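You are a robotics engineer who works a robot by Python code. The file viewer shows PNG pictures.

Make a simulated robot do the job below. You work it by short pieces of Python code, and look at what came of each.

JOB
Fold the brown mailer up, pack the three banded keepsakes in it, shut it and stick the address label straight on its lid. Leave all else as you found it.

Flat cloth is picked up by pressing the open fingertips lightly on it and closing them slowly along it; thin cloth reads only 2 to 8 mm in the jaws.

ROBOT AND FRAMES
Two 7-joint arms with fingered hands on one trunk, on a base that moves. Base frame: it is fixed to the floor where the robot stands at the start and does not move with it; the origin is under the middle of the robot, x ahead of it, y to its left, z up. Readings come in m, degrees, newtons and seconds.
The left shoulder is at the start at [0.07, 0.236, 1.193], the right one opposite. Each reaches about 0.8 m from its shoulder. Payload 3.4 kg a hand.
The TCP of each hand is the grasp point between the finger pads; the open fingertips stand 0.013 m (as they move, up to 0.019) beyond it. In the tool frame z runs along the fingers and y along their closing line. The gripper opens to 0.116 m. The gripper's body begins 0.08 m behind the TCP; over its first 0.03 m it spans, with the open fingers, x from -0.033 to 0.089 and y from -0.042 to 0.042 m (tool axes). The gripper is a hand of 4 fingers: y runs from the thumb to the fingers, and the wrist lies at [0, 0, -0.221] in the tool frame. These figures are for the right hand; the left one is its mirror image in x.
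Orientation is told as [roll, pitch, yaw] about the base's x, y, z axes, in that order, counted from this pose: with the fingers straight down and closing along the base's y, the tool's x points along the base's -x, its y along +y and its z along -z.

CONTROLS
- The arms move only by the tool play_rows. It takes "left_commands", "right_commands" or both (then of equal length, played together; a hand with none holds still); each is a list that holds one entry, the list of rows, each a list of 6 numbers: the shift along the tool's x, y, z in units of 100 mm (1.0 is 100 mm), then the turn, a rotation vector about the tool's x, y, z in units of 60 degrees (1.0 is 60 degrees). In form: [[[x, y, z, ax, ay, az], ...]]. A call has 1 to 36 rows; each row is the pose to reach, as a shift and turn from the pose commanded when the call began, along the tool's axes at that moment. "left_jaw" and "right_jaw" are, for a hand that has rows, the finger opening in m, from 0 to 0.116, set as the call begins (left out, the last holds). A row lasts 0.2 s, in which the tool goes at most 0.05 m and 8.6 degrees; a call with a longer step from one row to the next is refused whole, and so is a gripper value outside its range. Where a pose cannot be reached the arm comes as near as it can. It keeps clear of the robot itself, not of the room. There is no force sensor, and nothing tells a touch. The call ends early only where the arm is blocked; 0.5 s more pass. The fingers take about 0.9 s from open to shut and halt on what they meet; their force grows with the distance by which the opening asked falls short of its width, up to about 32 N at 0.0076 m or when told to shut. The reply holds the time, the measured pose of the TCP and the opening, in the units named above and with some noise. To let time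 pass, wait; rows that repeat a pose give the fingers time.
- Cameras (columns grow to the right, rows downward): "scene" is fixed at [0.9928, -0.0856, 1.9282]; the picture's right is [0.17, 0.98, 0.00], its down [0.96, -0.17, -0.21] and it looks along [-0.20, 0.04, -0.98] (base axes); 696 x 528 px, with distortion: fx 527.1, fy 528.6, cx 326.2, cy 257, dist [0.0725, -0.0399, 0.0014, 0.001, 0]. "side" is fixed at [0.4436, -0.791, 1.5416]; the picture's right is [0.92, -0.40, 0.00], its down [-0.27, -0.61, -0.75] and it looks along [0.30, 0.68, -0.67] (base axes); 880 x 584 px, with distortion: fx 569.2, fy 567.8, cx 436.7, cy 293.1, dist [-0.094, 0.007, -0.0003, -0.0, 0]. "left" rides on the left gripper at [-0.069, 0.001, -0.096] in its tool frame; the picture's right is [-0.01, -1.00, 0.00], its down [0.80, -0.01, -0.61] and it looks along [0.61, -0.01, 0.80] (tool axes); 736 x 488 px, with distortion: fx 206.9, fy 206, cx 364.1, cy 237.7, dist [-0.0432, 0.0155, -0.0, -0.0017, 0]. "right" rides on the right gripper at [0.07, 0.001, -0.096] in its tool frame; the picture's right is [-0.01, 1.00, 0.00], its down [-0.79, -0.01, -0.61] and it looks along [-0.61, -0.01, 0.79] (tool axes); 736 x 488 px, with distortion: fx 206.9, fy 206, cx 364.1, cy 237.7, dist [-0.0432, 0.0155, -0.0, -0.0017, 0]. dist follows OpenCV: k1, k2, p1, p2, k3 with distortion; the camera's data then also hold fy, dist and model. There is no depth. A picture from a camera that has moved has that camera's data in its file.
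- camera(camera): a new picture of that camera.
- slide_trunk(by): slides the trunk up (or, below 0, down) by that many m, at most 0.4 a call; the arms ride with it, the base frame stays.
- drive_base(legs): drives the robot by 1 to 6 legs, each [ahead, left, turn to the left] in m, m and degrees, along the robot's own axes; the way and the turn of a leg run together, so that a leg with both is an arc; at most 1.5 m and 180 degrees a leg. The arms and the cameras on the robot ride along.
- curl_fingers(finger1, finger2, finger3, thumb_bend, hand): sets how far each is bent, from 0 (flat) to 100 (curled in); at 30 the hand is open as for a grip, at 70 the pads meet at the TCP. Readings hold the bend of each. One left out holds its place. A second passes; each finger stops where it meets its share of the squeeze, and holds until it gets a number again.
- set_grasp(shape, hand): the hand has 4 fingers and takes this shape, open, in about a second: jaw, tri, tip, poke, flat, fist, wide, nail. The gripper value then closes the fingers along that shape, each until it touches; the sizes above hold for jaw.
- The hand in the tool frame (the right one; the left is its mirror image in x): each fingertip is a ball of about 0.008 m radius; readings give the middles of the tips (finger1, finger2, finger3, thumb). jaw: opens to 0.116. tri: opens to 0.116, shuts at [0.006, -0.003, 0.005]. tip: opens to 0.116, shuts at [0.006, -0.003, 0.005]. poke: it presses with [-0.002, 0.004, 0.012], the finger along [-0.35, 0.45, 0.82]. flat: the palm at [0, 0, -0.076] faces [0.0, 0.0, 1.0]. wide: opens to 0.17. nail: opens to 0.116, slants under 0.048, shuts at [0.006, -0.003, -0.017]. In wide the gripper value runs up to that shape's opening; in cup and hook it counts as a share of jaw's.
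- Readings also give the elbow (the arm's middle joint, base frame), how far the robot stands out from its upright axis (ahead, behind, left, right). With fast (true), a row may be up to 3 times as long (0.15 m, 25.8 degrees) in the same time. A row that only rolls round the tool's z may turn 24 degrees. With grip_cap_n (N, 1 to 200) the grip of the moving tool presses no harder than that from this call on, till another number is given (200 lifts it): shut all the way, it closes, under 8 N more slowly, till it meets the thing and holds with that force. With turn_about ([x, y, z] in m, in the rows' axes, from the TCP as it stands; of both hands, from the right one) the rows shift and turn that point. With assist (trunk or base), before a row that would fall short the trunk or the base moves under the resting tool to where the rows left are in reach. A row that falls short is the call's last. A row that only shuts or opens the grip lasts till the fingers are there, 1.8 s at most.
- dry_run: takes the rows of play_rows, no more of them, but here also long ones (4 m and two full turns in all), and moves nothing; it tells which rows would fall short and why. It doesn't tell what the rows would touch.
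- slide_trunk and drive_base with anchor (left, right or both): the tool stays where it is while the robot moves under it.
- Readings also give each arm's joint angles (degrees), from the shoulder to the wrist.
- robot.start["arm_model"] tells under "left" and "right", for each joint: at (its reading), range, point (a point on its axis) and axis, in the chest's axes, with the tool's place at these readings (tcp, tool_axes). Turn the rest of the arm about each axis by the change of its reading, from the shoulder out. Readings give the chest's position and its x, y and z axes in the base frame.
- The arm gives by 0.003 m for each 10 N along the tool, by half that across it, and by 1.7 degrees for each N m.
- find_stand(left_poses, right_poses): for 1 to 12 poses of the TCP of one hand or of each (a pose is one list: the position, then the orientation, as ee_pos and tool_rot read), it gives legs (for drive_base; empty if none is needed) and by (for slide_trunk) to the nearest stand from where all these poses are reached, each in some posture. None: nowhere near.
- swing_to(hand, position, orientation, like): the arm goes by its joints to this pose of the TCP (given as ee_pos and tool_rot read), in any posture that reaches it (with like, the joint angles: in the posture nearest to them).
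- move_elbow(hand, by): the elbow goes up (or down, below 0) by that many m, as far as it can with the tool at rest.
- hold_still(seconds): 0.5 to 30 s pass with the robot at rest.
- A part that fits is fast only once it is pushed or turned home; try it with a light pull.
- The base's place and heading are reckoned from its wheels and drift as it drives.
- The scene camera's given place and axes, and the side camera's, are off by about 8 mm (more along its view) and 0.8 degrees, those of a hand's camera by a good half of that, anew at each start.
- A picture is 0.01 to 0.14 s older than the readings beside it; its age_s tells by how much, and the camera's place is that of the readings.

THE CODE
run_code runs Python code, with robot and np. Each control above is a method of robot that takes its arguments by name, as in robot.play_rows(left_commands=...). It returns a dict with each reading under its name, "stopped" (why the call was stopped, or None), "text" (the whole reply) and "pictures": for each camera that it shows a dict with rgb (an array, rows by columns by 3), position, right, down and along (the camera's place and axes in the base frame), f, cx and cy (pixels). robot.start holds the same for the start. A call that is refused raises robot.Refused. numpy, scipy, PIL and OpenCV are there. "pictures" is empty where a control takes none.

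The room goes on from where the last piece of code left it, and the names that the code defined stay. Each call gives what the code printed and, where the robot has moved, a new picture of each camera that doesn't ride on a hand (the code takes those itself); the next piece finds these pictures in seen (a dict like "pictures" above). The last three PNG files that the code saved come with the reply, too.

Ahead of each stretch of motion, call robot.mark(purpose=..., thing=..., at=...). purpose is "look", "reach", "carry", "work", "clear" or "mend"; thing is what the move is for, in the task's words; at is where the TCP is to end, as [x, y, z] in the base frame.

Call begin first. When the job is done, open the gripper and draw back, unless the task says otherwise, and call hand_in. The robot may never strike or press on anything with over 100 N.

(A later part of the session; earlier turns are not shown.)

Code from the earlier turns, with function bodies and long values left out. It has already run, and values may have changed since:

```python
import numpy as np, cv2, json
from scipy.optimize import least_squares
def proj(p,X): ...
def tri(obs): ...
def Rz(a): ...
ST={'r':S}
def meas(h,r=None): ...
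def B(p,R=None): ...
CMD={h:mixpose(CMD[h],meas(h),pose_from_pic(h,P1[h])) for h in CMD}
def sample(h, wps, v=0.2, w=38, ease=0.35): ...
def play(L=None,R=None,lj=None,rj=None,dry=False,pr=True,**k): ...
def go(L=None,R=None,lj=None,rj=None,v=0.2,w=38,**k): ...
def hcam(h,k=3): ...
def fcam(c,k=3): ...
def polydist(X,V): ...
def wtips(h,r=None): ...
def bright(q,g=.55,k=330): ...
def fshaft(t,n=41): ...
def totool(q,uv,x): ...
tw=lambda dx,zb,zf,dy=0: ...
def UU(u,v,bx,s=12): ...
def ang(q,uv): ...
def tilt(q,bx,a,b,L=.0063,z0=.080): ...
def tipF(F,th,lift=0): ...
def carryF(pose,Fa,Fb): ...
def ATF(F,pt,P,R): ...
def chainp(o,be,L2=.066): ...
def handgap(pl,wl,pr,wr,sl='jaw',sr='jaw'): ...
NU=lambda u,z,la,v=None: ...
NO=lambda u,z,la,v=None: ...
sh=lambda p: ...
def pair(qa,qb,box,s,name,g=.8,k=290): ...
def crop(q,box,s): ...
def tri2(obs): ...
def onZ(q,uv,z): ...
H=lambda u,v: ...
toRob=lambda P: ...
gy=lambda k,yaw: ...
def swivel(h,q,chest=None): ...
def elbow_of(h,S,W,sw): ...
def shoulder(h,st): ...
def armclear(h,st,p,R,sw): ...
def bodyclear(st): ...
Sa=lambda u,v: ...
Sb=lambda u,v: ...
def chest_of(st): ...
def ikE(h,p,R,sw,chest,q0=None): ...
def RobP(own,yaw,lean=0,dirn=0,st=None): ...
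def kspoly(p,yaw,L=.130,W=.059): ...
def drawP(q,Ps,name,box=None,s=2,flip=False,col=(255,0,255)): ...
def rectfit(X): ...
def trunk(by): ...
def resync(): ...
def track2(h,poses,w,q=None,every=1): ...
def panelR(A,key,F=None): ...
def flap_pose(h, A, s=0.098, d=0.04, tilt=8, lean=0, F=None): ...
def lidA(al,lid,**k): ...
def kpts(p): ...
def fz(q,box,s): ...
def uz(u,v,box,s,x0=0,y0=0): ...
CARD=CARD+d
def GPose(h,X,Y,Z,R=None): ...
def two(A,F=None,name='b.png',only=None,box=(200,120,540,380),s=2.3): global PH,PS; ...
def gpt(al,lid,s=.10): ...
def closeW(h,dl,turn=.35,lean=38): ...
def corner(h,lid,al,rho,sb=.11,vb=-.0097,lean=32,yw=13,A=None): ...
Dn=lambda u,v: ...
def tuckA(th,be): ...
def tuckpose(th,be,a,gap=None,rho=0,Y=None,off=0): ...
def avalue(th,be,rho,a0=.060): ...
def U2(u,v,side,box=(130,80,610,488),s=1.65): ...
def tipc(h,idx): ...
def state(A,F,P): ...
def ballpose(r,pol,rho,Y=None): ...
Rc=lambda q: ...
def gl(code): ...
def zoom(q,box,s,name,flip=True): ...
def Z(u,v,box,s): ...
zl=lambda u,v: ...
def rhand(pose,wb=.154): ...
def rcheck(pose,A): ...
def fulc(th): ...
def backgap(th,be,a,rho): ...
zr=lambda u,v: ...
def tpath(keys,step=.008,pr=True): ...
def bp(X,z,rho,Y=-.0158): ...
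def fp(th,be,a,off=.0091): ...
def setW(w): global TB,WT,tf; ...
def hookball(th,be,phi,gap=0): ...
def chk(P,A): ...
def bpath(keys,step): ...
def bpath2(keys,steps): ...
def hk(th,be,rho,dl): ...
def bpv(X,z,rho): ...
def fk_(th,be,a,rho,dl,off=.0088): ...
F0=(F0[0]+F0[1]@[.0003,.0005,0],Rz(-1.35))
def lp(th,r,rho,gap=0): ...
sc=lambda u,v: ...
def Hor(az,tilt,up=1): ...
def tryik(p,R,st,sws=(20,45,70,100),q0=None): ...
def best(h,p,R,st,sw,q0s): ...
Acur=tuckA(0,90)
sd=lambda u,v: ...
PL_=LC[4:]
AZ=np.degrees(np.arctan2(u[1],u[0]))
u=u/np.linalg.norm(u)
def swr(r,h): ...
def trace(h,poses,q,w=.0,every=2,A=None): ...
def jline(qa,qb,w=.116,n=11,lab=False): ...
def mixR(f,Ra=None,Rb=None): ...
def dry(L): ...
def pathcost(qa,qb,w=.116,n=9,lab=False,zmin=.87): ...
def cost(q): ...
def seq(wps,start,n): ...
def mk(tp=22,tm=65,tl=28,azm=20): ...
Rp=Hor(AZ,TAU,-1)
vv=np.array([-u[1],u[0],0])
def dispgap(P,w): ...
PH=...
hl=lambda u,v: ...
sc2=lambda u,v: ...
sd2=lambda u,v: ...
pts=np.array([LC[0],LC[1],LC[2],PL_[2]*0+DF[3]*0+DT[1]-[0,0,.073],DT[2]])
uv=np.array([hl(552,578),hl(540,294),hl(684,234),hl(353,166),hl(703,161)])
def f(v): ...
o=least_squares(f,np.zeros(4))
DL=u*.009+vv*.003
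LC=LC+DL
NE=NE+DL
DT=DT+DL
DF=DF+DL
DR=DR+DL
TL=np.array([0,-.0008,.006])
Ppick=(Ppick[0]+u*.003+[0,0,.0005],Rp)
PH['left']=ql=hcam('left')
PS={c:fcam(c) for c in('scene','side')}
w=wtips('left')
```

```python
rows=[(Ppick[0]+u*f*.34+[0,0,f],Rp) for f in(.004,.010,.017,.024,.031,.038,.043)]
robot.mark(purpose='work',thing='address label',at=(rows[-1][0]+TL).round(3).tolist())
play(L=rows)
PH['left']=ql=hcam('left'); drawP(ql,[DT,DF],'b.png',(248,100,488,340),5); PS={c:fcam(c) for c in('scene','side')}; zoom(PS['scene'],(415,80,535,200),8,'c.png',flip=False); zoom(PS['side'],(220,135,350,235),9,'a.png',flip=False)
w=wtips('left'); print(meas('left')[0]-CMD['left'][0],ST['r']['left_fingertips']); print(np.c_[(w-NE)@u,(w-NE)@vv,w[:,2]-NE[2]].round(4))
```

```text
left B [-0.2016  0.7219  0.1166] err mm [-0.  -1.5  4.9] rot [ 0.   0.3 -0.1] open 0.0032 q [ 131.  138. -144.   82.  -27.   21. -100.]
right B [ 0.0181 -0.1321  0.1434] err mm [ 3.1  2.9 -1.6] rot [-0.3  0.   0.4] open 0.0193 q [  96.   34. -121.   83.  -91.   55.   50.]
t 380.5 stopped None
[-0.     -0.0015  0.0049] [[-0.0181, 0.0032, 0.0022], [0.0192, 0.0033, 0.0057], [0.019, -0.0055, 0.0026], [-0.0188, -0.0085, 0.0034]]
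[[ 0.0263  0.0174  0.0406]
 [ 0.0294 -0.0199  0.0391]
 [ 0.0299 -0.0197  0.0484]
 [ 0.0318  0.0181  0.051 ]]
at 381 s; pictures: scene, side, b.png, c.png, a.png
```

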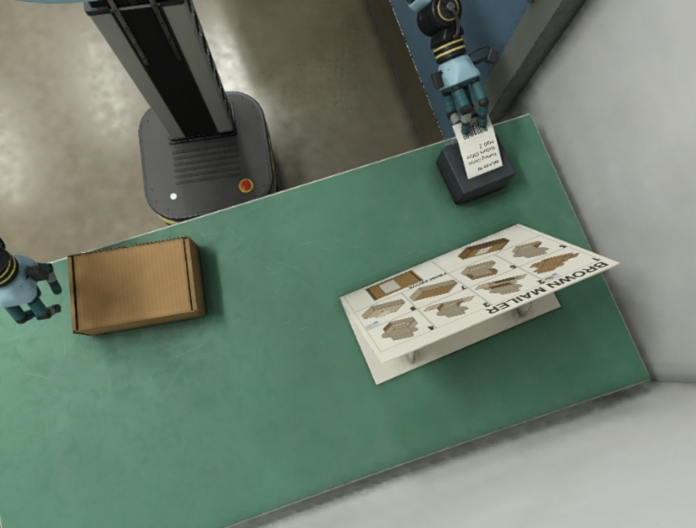

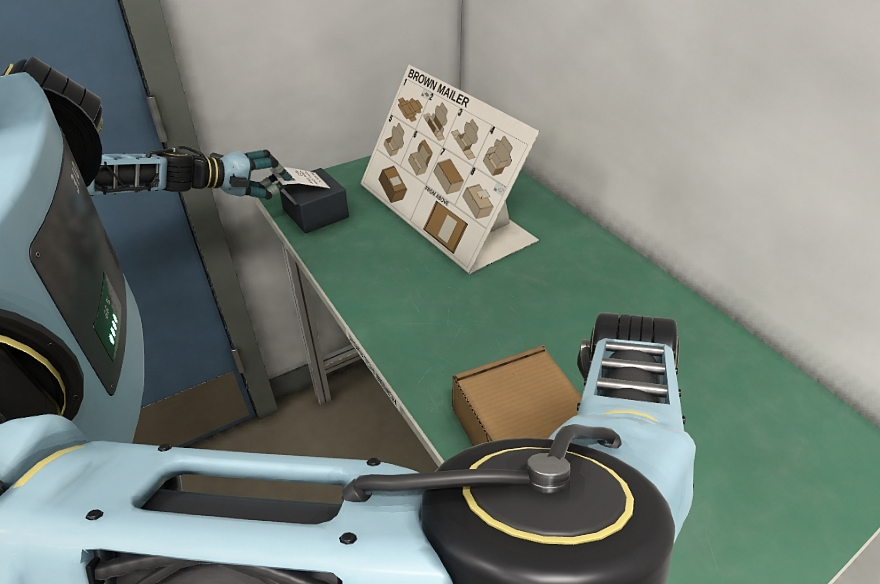

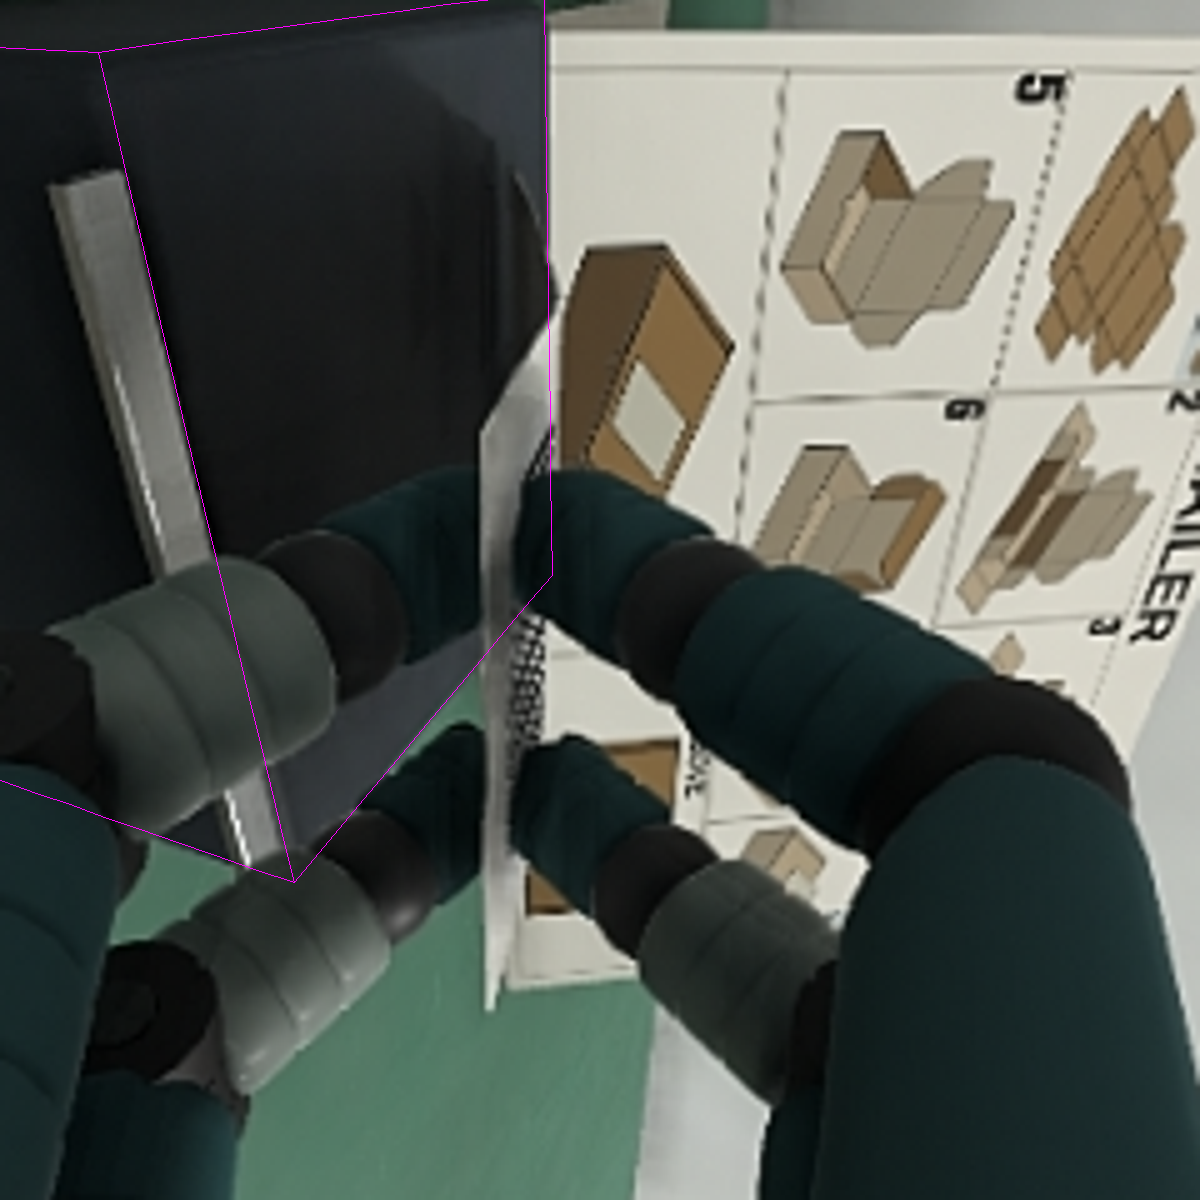

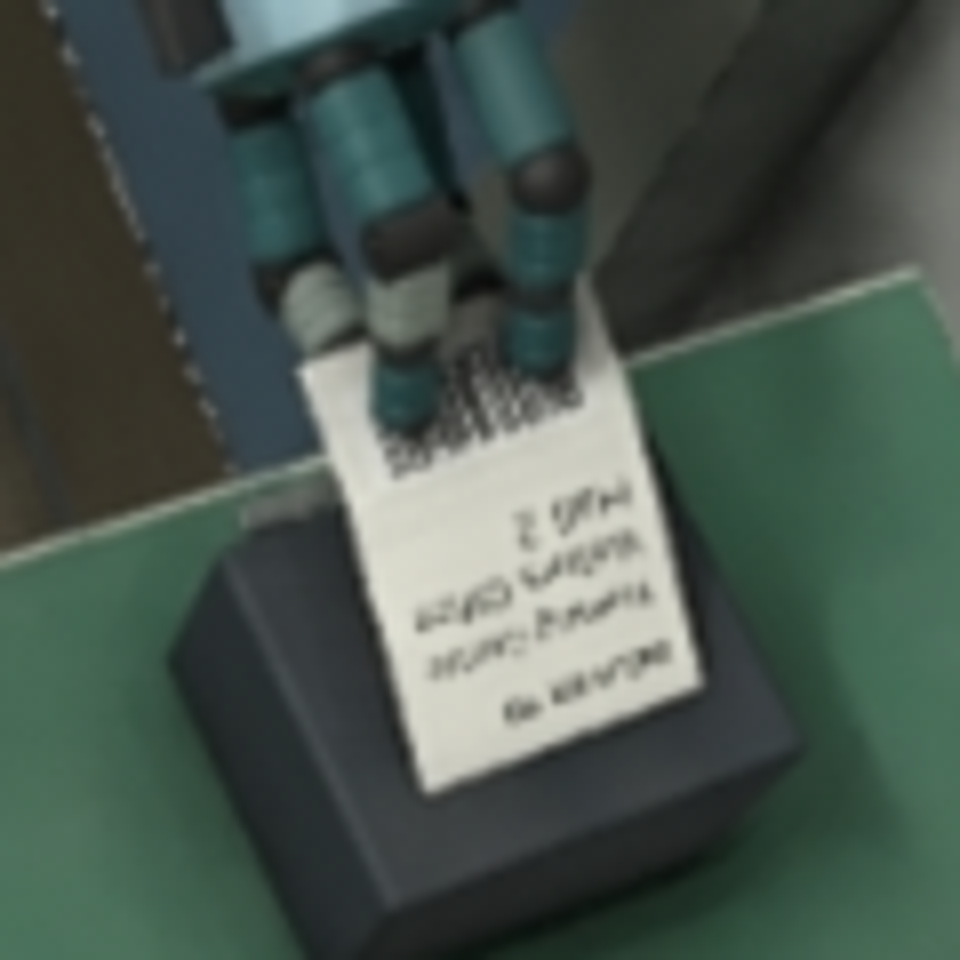

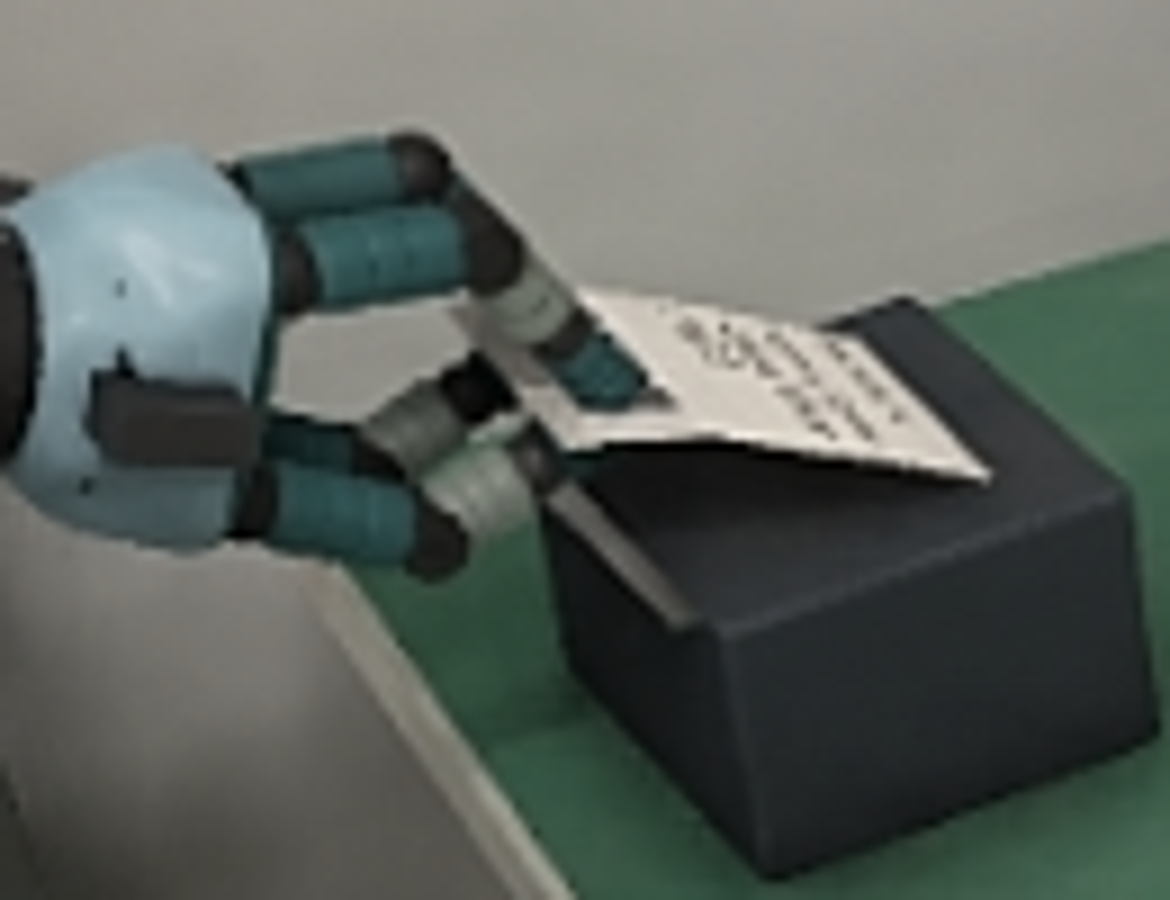

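```python
p0=CMD['left'][0]; YB=np.degrees(np.arctan2(F0[1][1,0],F0[1][0,0])); print(YB)
Pab=(B([-.05,-.019,.17]),Hor(YB,24,-1))
cw=[(p0+u*.006+[0,0,.025],Rp,.07),(p0+u*.008+[0,-.015,.055],Rp,.12),(np.array([.615,.14,1.0]),Hor(AZ,26,-1)),(np.array([.69,-.04,1.0]),Hor(5,30,-1)),(np.array([.715,-.25,1.0]),Hor(1,28,-1)),Pab]
Lr=sample('left',cw,.19,30); print(len(Lr)); trace('left',Lr,np.array(ST['r']['left_joint angles']),w=0,every=3,A=Acur)
print(min(polydist(np.array([P+R@[x,0,.11] for x in(-.04,.04)]),CARD).min() for P,R in Lr), handgap(Lr[-1],0,CMD['right'],.02))
play(L=Lr,dry=True)
```

```text
-1.3500000000000003
25
0 [0.576 0.285 0.938] [ 133.  137. -145.   80.  -27.   21. -101.] 0.0 0.0 sw 83 d 0.479 elb [0.17 0.07 1.16] []
3 [0.583 0.274 0.987] [ 121.  134. -138.   92.  -26.   15.  -94.] 0.0 0.0 sw 89 d 0.444 elb [0.15 0.08 1.2 ] []
6 [0.607 0.167 1.   ] [ 108.  130. -139.  116.  -23.   -9.  -91.] 0.0 0.0 sw 96 d 0.357 elb [0.14 0.09 1.23] []
9 [0.649 0.062 1.   ] [ 107.  113. -147.  127.  -23.  -32.  -83.] 0.0 0.0 sw 100 d 0.312 elb [0.21 0.13 1.25] []
12 [ 0.691 -0.043  1.   ] [ 101.   81. -145.  129.  -16.  -53.  -68.] 0.0 0.0 sw 111 d 0.300 elb [0.35 0.14 1.29] []
15 [ 0.709 -0.155  1.   ] [  91.   54. -135.  128.   -7.  -72.  -61.] 0.0 0.0 sw 110 d 0.308 elb [0.46 0.08 1.29] []
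18 [ 0.715 -0.268  1.   ] [  84.   32. -125.  119.    2.  -83.  -60.] 0.0 0.0 sw 104 d 0.342 elb [ 0.53 -0.01  1.26] []
21 [ 0.714 -0.382  0.997] [  77.   11. -118.  104.    7.  -89.  -62.] 0.0 0.0 sw 97 d 0.402 elb [ 0.55 -0.11  1.23] []
24 [ 0.709 -0.462  0.992] [  73.   -4. -116.   88.    8.  -89.  -64.] 0.0 0.0 sw 94 d 0.455 elb [ 0.54 -0.18  1.21] []
0.11158014038175186 (57, np.str_('mid-n'), np.str_('prox+n'))
25 rows: every row is in reach
left fingertips at the last pose, as now bent (base frame): [[0.712, -0.444, 0.99], [0.713, -0.482, 0.988], [0.715, -0.482, 0.998], [0.716, -0.445, 1.0]]
at 381 s; pictures: scene, side
```

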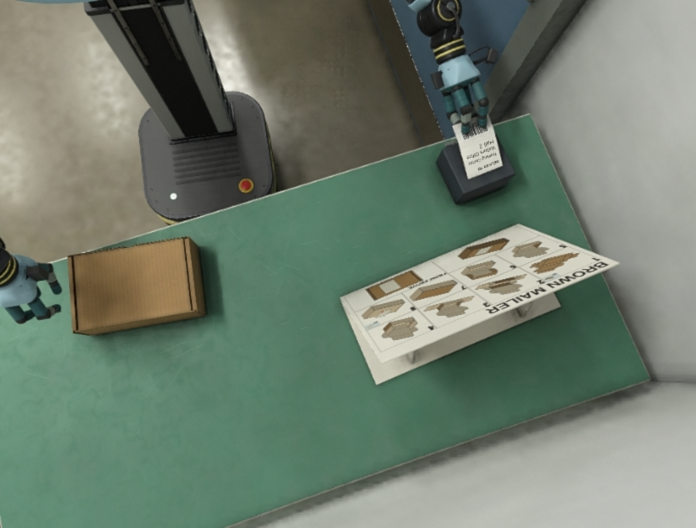

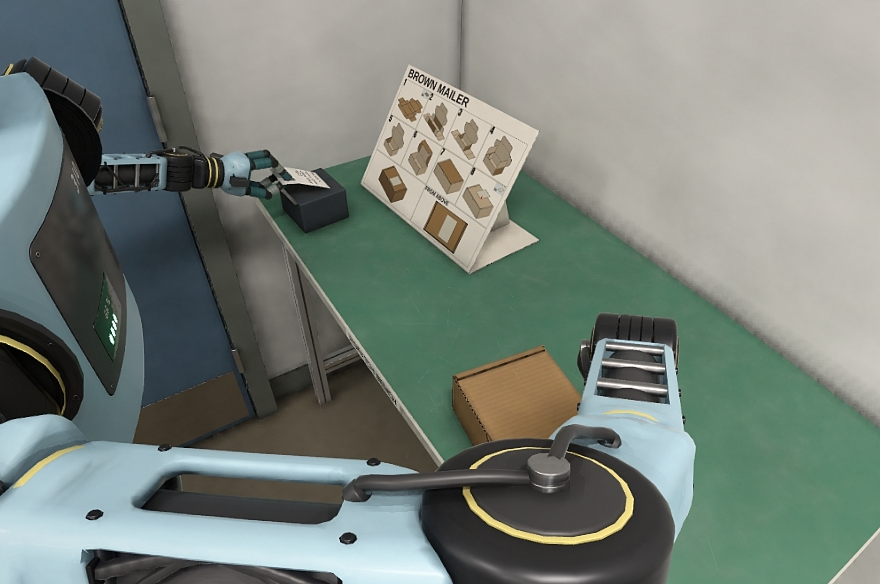

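```python
rows=[(p0+u*f*.3+[0,0,f],Rp) for f in(.005,.012,.020,.028,.034)]
robot.mark(purpose='carry',thing='address label',at=Pab[0].round(3).tolist())
play(L=rows)
PH['left']=ql=hcam('left'); drawP(ql,[DT,DF],'b.png',(248,100,488,340),5); PS={c:fcam(c) for c in('scene','side')}; zoom(PS['scene'],(415,80,535,220),8,'c.png',flip=False); zoom(PS['side'],(225,125,355,235),9,'a.png',flip=False)
print(ST['r']['left_fingertips'])
```

```text
left B [-0.1911  0.7245  0.1495] err mm [ 0.5 -1.3  3.8] rot [ 0.   0.3 -0.1] open 0.0036 q [ 125.  134. -140.   87.  -26.   18.  -96.]
right B [ 0.0182 -0.1321  0.1434] err mm [ 3.2  2.9 -1.6] rot [-0.3  0.   0.4] open 0.0193 q [  96.   34. -121.   82.  -91.   55.   50.]
t 382.3 stopped None
[[-0.0181, 0.0032, 0.0022], [0.0192, 0.0033, 0.0057], [0.019, -0.0055, 0.0026], [-0.0188, -0.0085, 0.0034]]
at 382 s; pictures: scene, side, b.png, c.png, a.png
```

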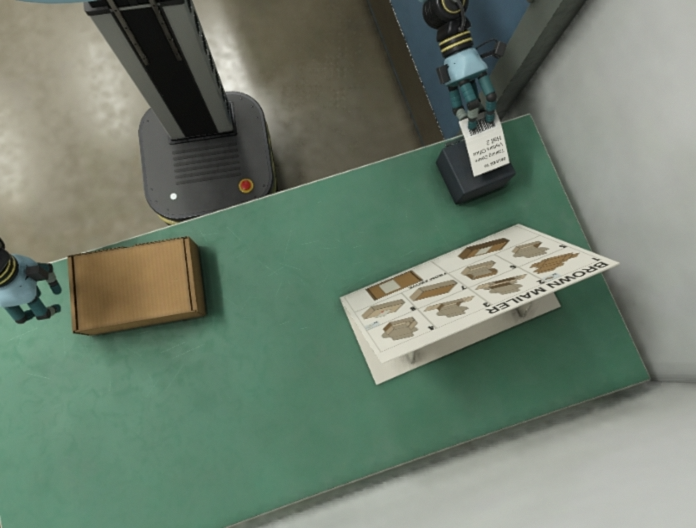

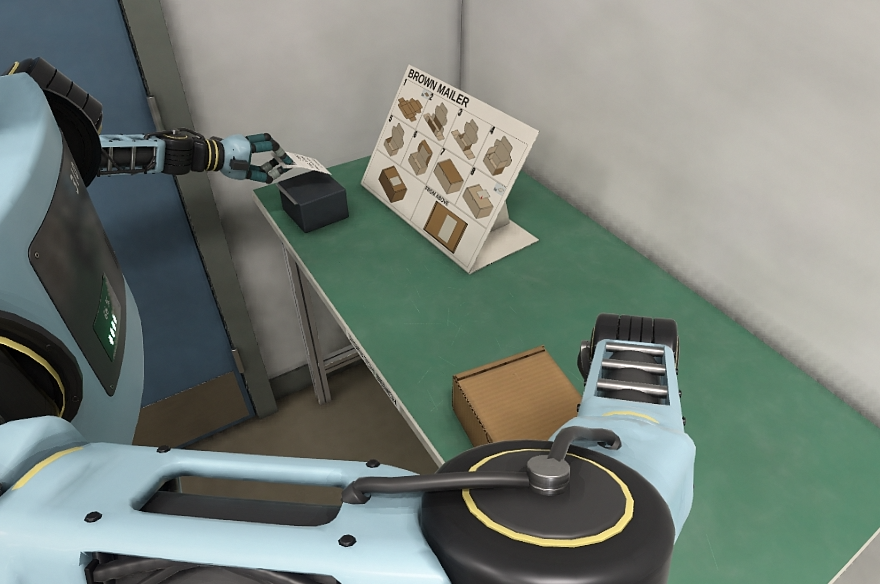

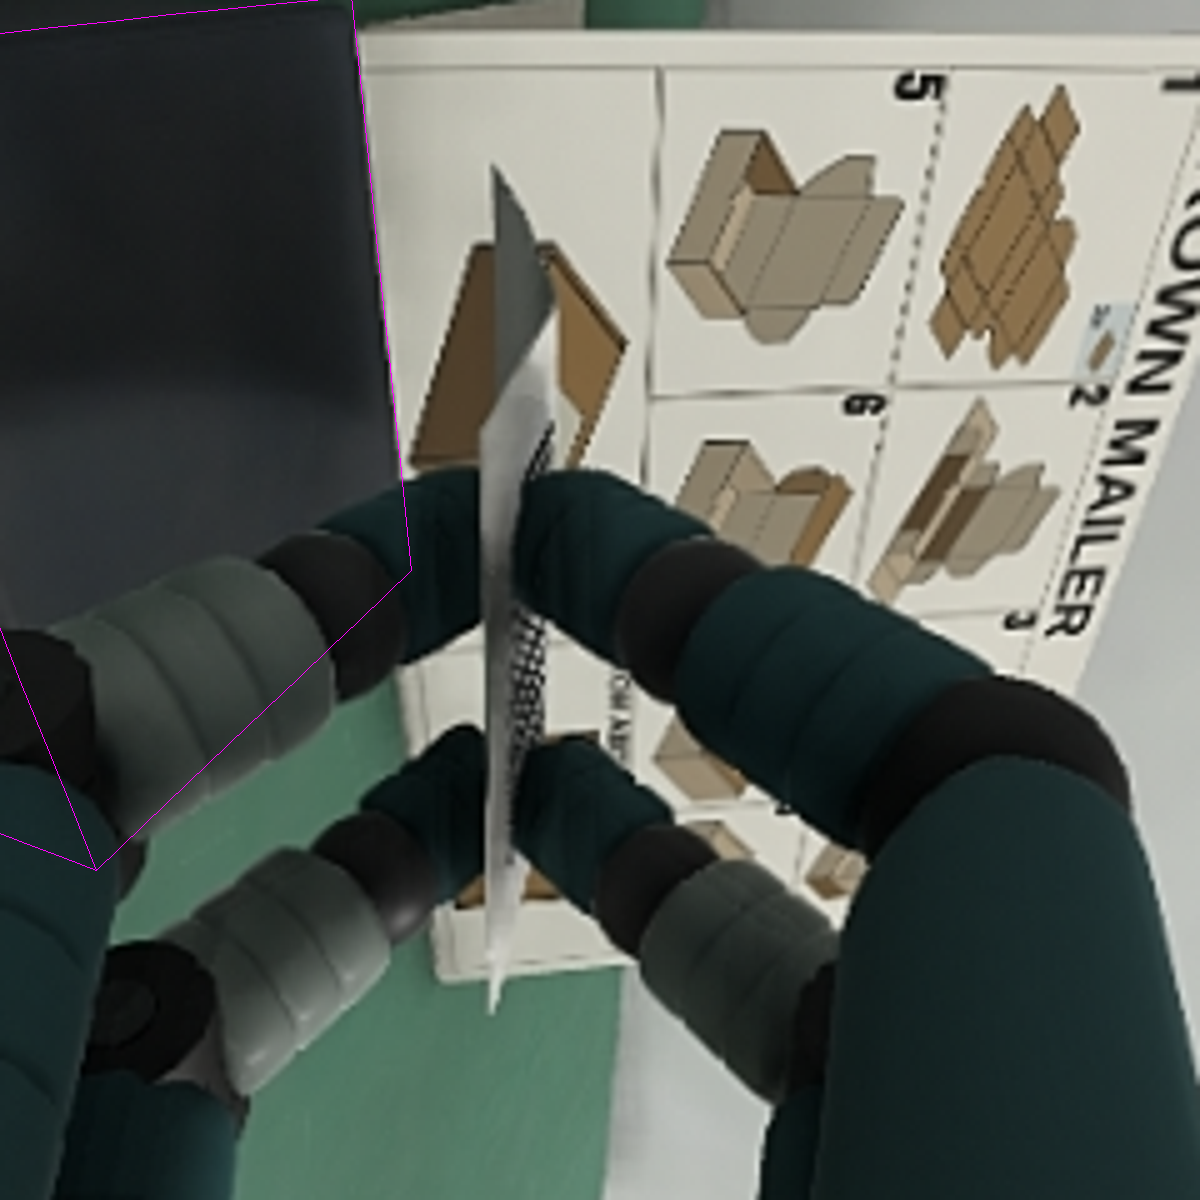

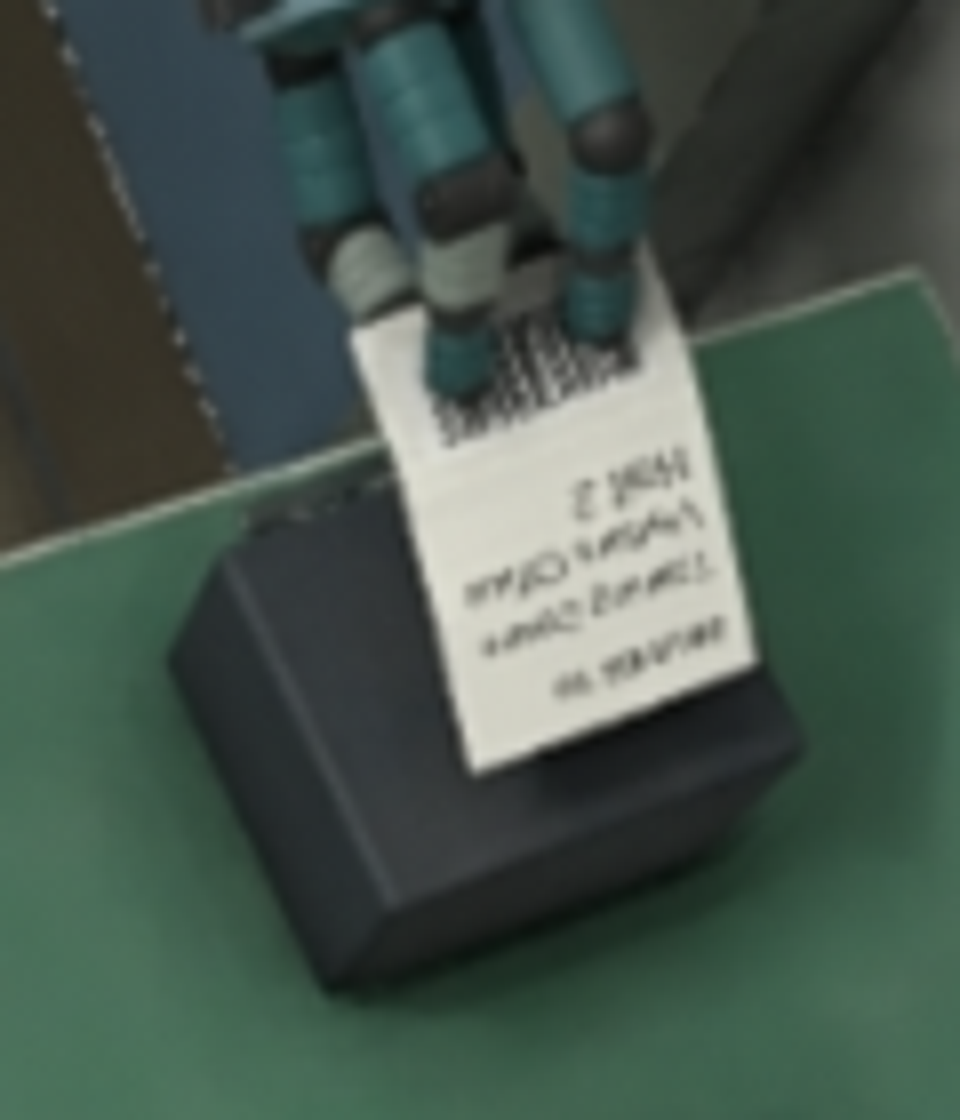

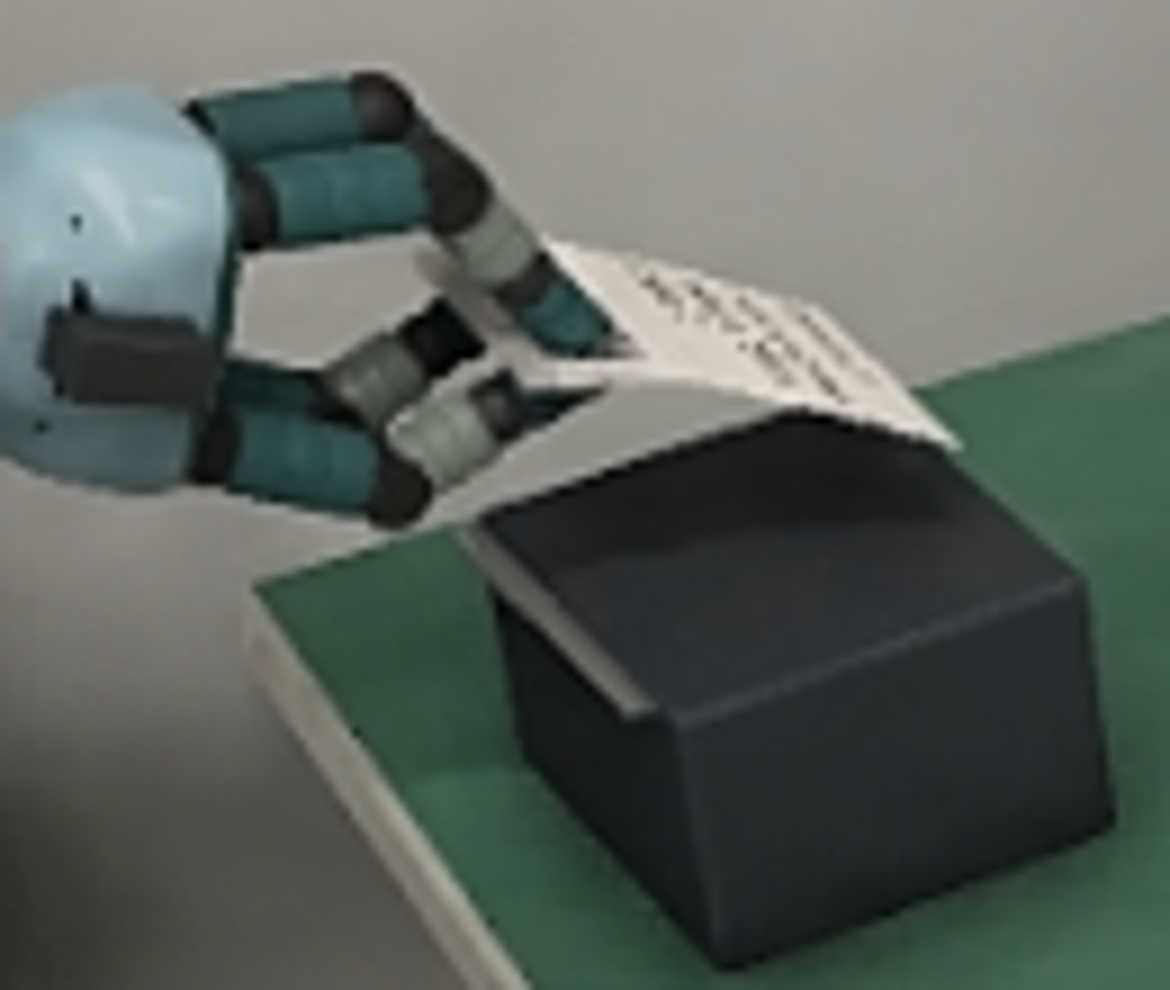

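```python
PS={c:fcam(c) for c in('scene','side')}; PH={h:hcam(h) for h in('left','right')}
zoom(PS['scene'],(0,0,696,528),2,'c.png',False); zoom(PS['side'],(0,0,880,584),1.7,'a.png',False); zoom(PH['left'],(0,0,736,488),2,'b.png',False)
print(ST['r']['text'][:1500])
```

```text
t: 382.3
left_ee_pos: [0.5858, 0.2849, 0.972]
left_tool_rot: [-67.7, -0.1, 101.4]
left_opening: 0.0036
left_shape: jaw
left_bend: [73.0, 72.0, 71.0, 68.0]
left_fingertips: [[-0.0181, 0.0032, 0.0022], [0.0192, 0.0033, 0.0057], [0.019, -0.0055, 0.0026], [-0.0188, -0.0085, 0.0034]]
left_joint angles: [124.6, 134.1, -139.7, 86.7, -25.9, 17.5, -95.5]
left_elbow: [0.1549, 0.0815, 1.1879]
right_ee_pos: [0.7749, -0.5764, 0.9659]
right_tool_rot: [-12.0, 0.3, 89.1]
right_opening: 0.0193
right_shape: jaw
right_bend: [63.0, 64.0, 63.0, 63.0]
right_fingertips: [[0.0188, 0.0187, 0.0061], [-0.0193, 0.0172, 0.0045], [-0.0191, -0.0181, 0.0055], [0.0193, -0.0177, 0.0046]]
right_joint angles: [96.1, 34.0, -121.2, 82.5, -91.0, 55.2, 49.5]
right_elbow: [0.5082, -0.7436, 1.3136]
left joints allow a turn about the tool's z of: [100.0, -330.0]
trunk travel left (down, up): [-0.811, 0.129]
robot x, y, heading: [0.2082, -0.3654, -1.6]
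stands out: [0.621, 0.263, 0.731, 0.444]
chest position: [0.2095, -0.3641, 1.3055]
chest axes: [[0.9996, -0.0297, -0.0017], [0.0297, 0.9996, -0.0011], [0.0018, 0.0011, 1.0]]
at 382 s; pictures: c.png, a.png, b.png
```

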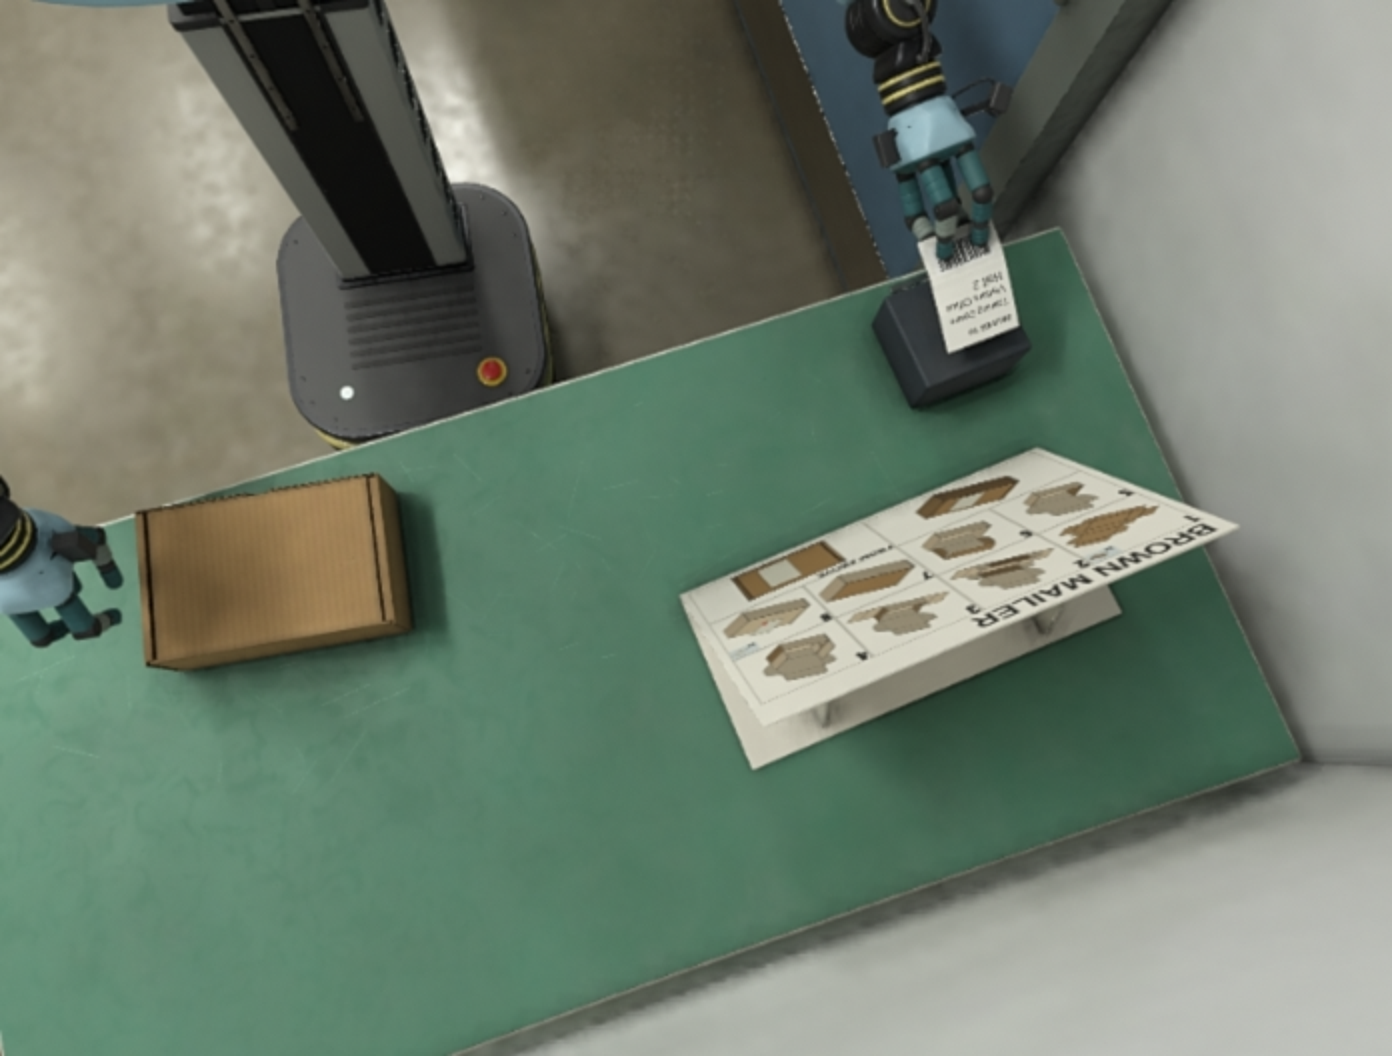

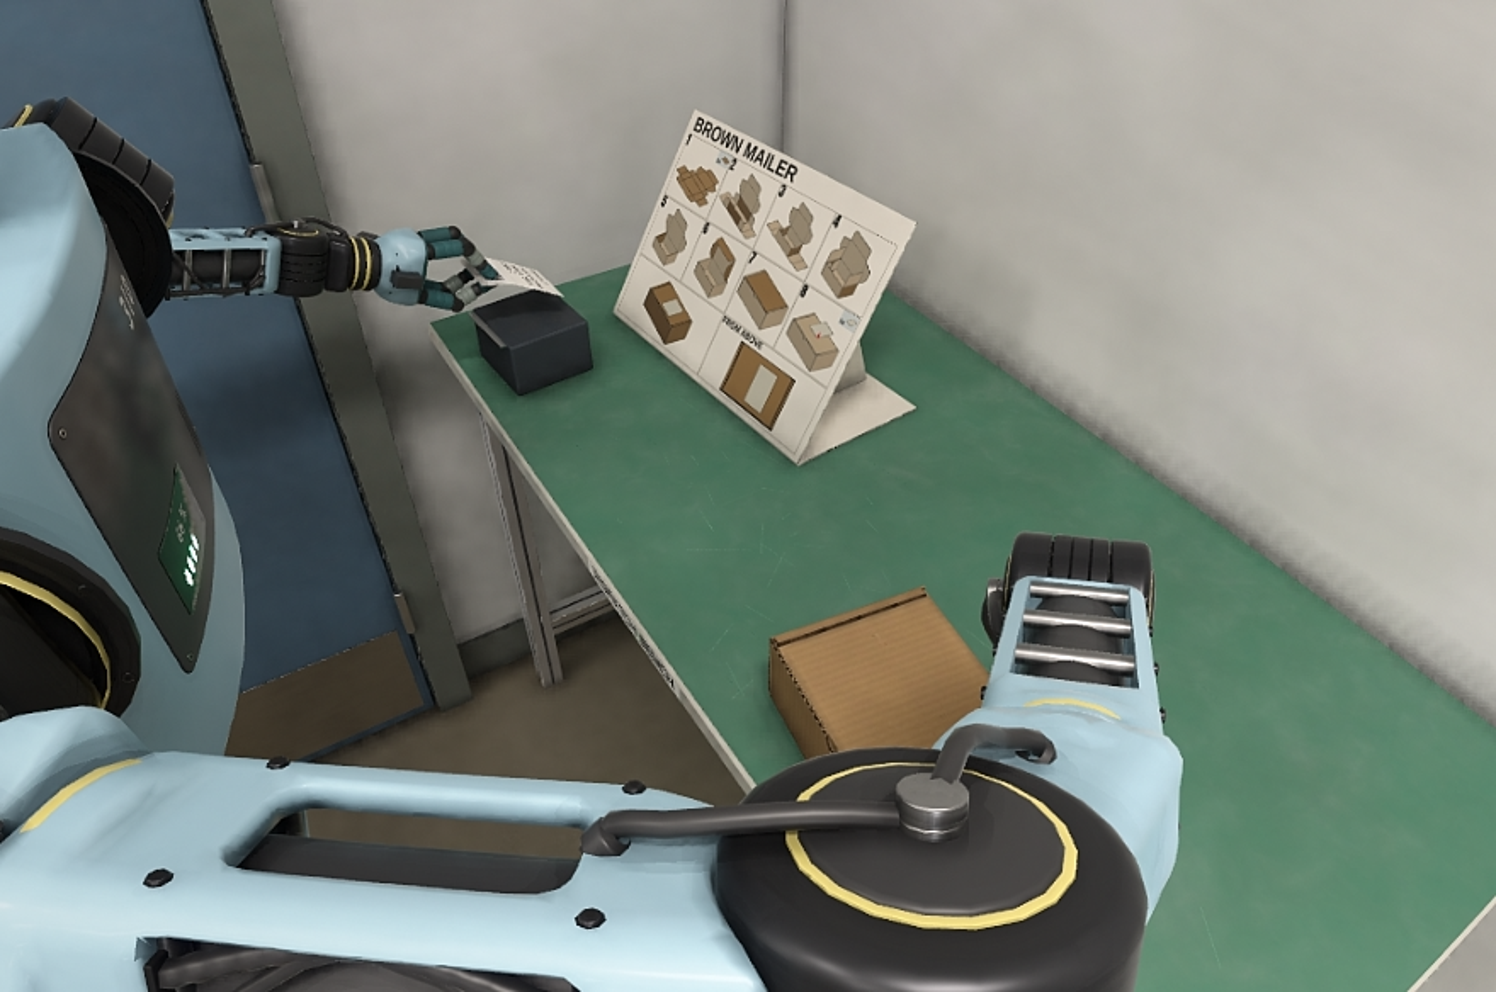

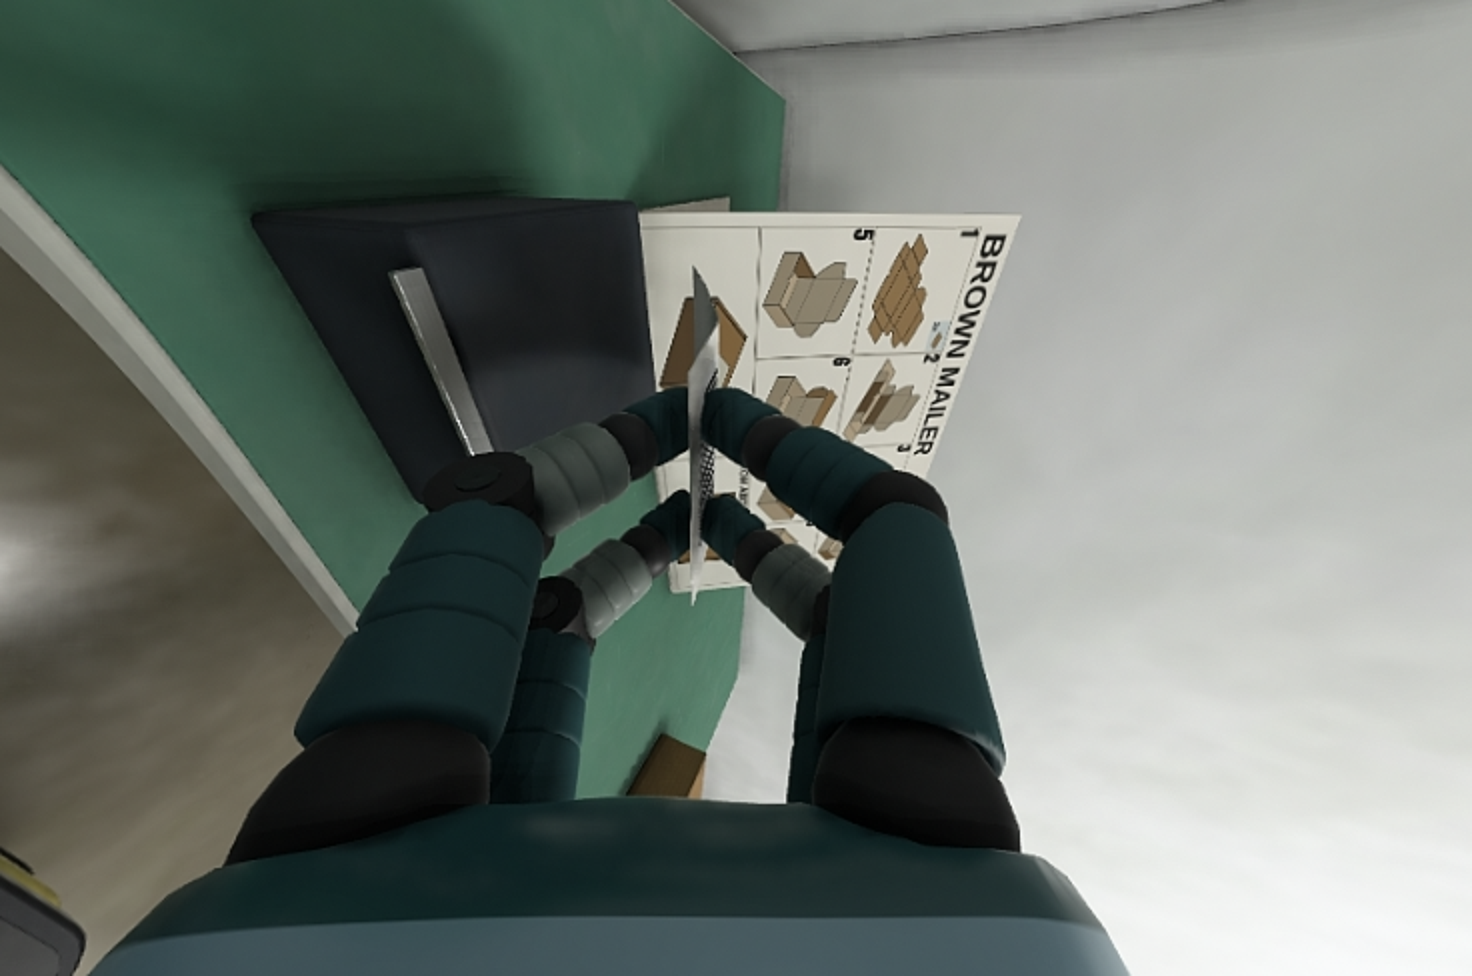

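```python
zoom(PS['scene'],(430,90,540,200),10,'c.png',False); zoom(PS['side'],(250,120,360,200),11,'a.png',False)
p0=CMD['left'][0].copy()
Pab=(B([-.047,-.019,.16]),Hor(YB,24,-1))
cw=[(p0+u*.008+[0,-.015,.025],Rp),(np.array([.615,.14,1.0]),Hor(AZ,26,-1)),(np.array([.69,-.04,1.0]),Hor(5,30,-1)),(np.array([.715,-.25,1.0]),Hor(1,28,-1)),Pab]
Lq=sample('left',cw,.19,30); play(L=Lq,dry=True)
print([handgap(P,0,CMD['right'],.02) for P in Lq[-4:]])
print(np.array([P[0] for P in Lq]).round(3))
print(CARD)
```

```text
23 rows: every row is in reach
left fingertips at the last pose, as now bent (base frame): [[0.715, -0.444, 0.98], [0.715, -0.482, 0.978], [0.718, -0.482, 0.988], [0.719, -0.445, 0.99]]
[(125, np.str_('mid-n'), np.str_('box')), (94, np.str_('mid-n'), np.str_('box')), (67, np.str_('mid-n'), np.str_('prox+n')), (57, np.str_('mid-n'), np.str_('prox+n'))]
[[ 0.588  0.283  0.978]
 [ 0.596  0.263  0.995]
 [ 0.602  0.226  0.998]
 [ 0.607  0.19   0.999]
 [ 0.612  0.153  1.   ]
 [ 0.622  0.117  1.   ]
 [ 0.636  0.083  1.   ]
 [ 0.653  0.05   1.   ]
 [ 0.67   0.017  1.   ]
 [ 0.684 -0.017  1.   ]
 [ 0.692 -0.053  1.   ]
 [ 0.699 -0.09   1.   ]
 [ 0.705 -0.126  1.   ]
 [ 0.71  -0.163  1.   ]
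 [ 0.713 -0.2    1.   ]
 [ 0.715 -0.237  1.   ]
 [ 0.715 -0.274  1.   ]
 [ 0.715 -0.311  0.998]
 [ 0.715 -0.348  0.995]
 [ 0.714 -0.384  0.992]
 [ 0.714 -0.421  0.987]
 [ 0.713 -0.452  0.984]
 [ 0.712 -0.462  0.982]]
[[ 0.7613  0.3705  0.82  ]
 [ 0.8493 -0.0423  0.82  ]
 [ 1.0039 -0.0128  1.0872]
 [ 0.9159  0.401   1.0872]]
at 382 s; pictures: scene, side, c.png, a.png
```

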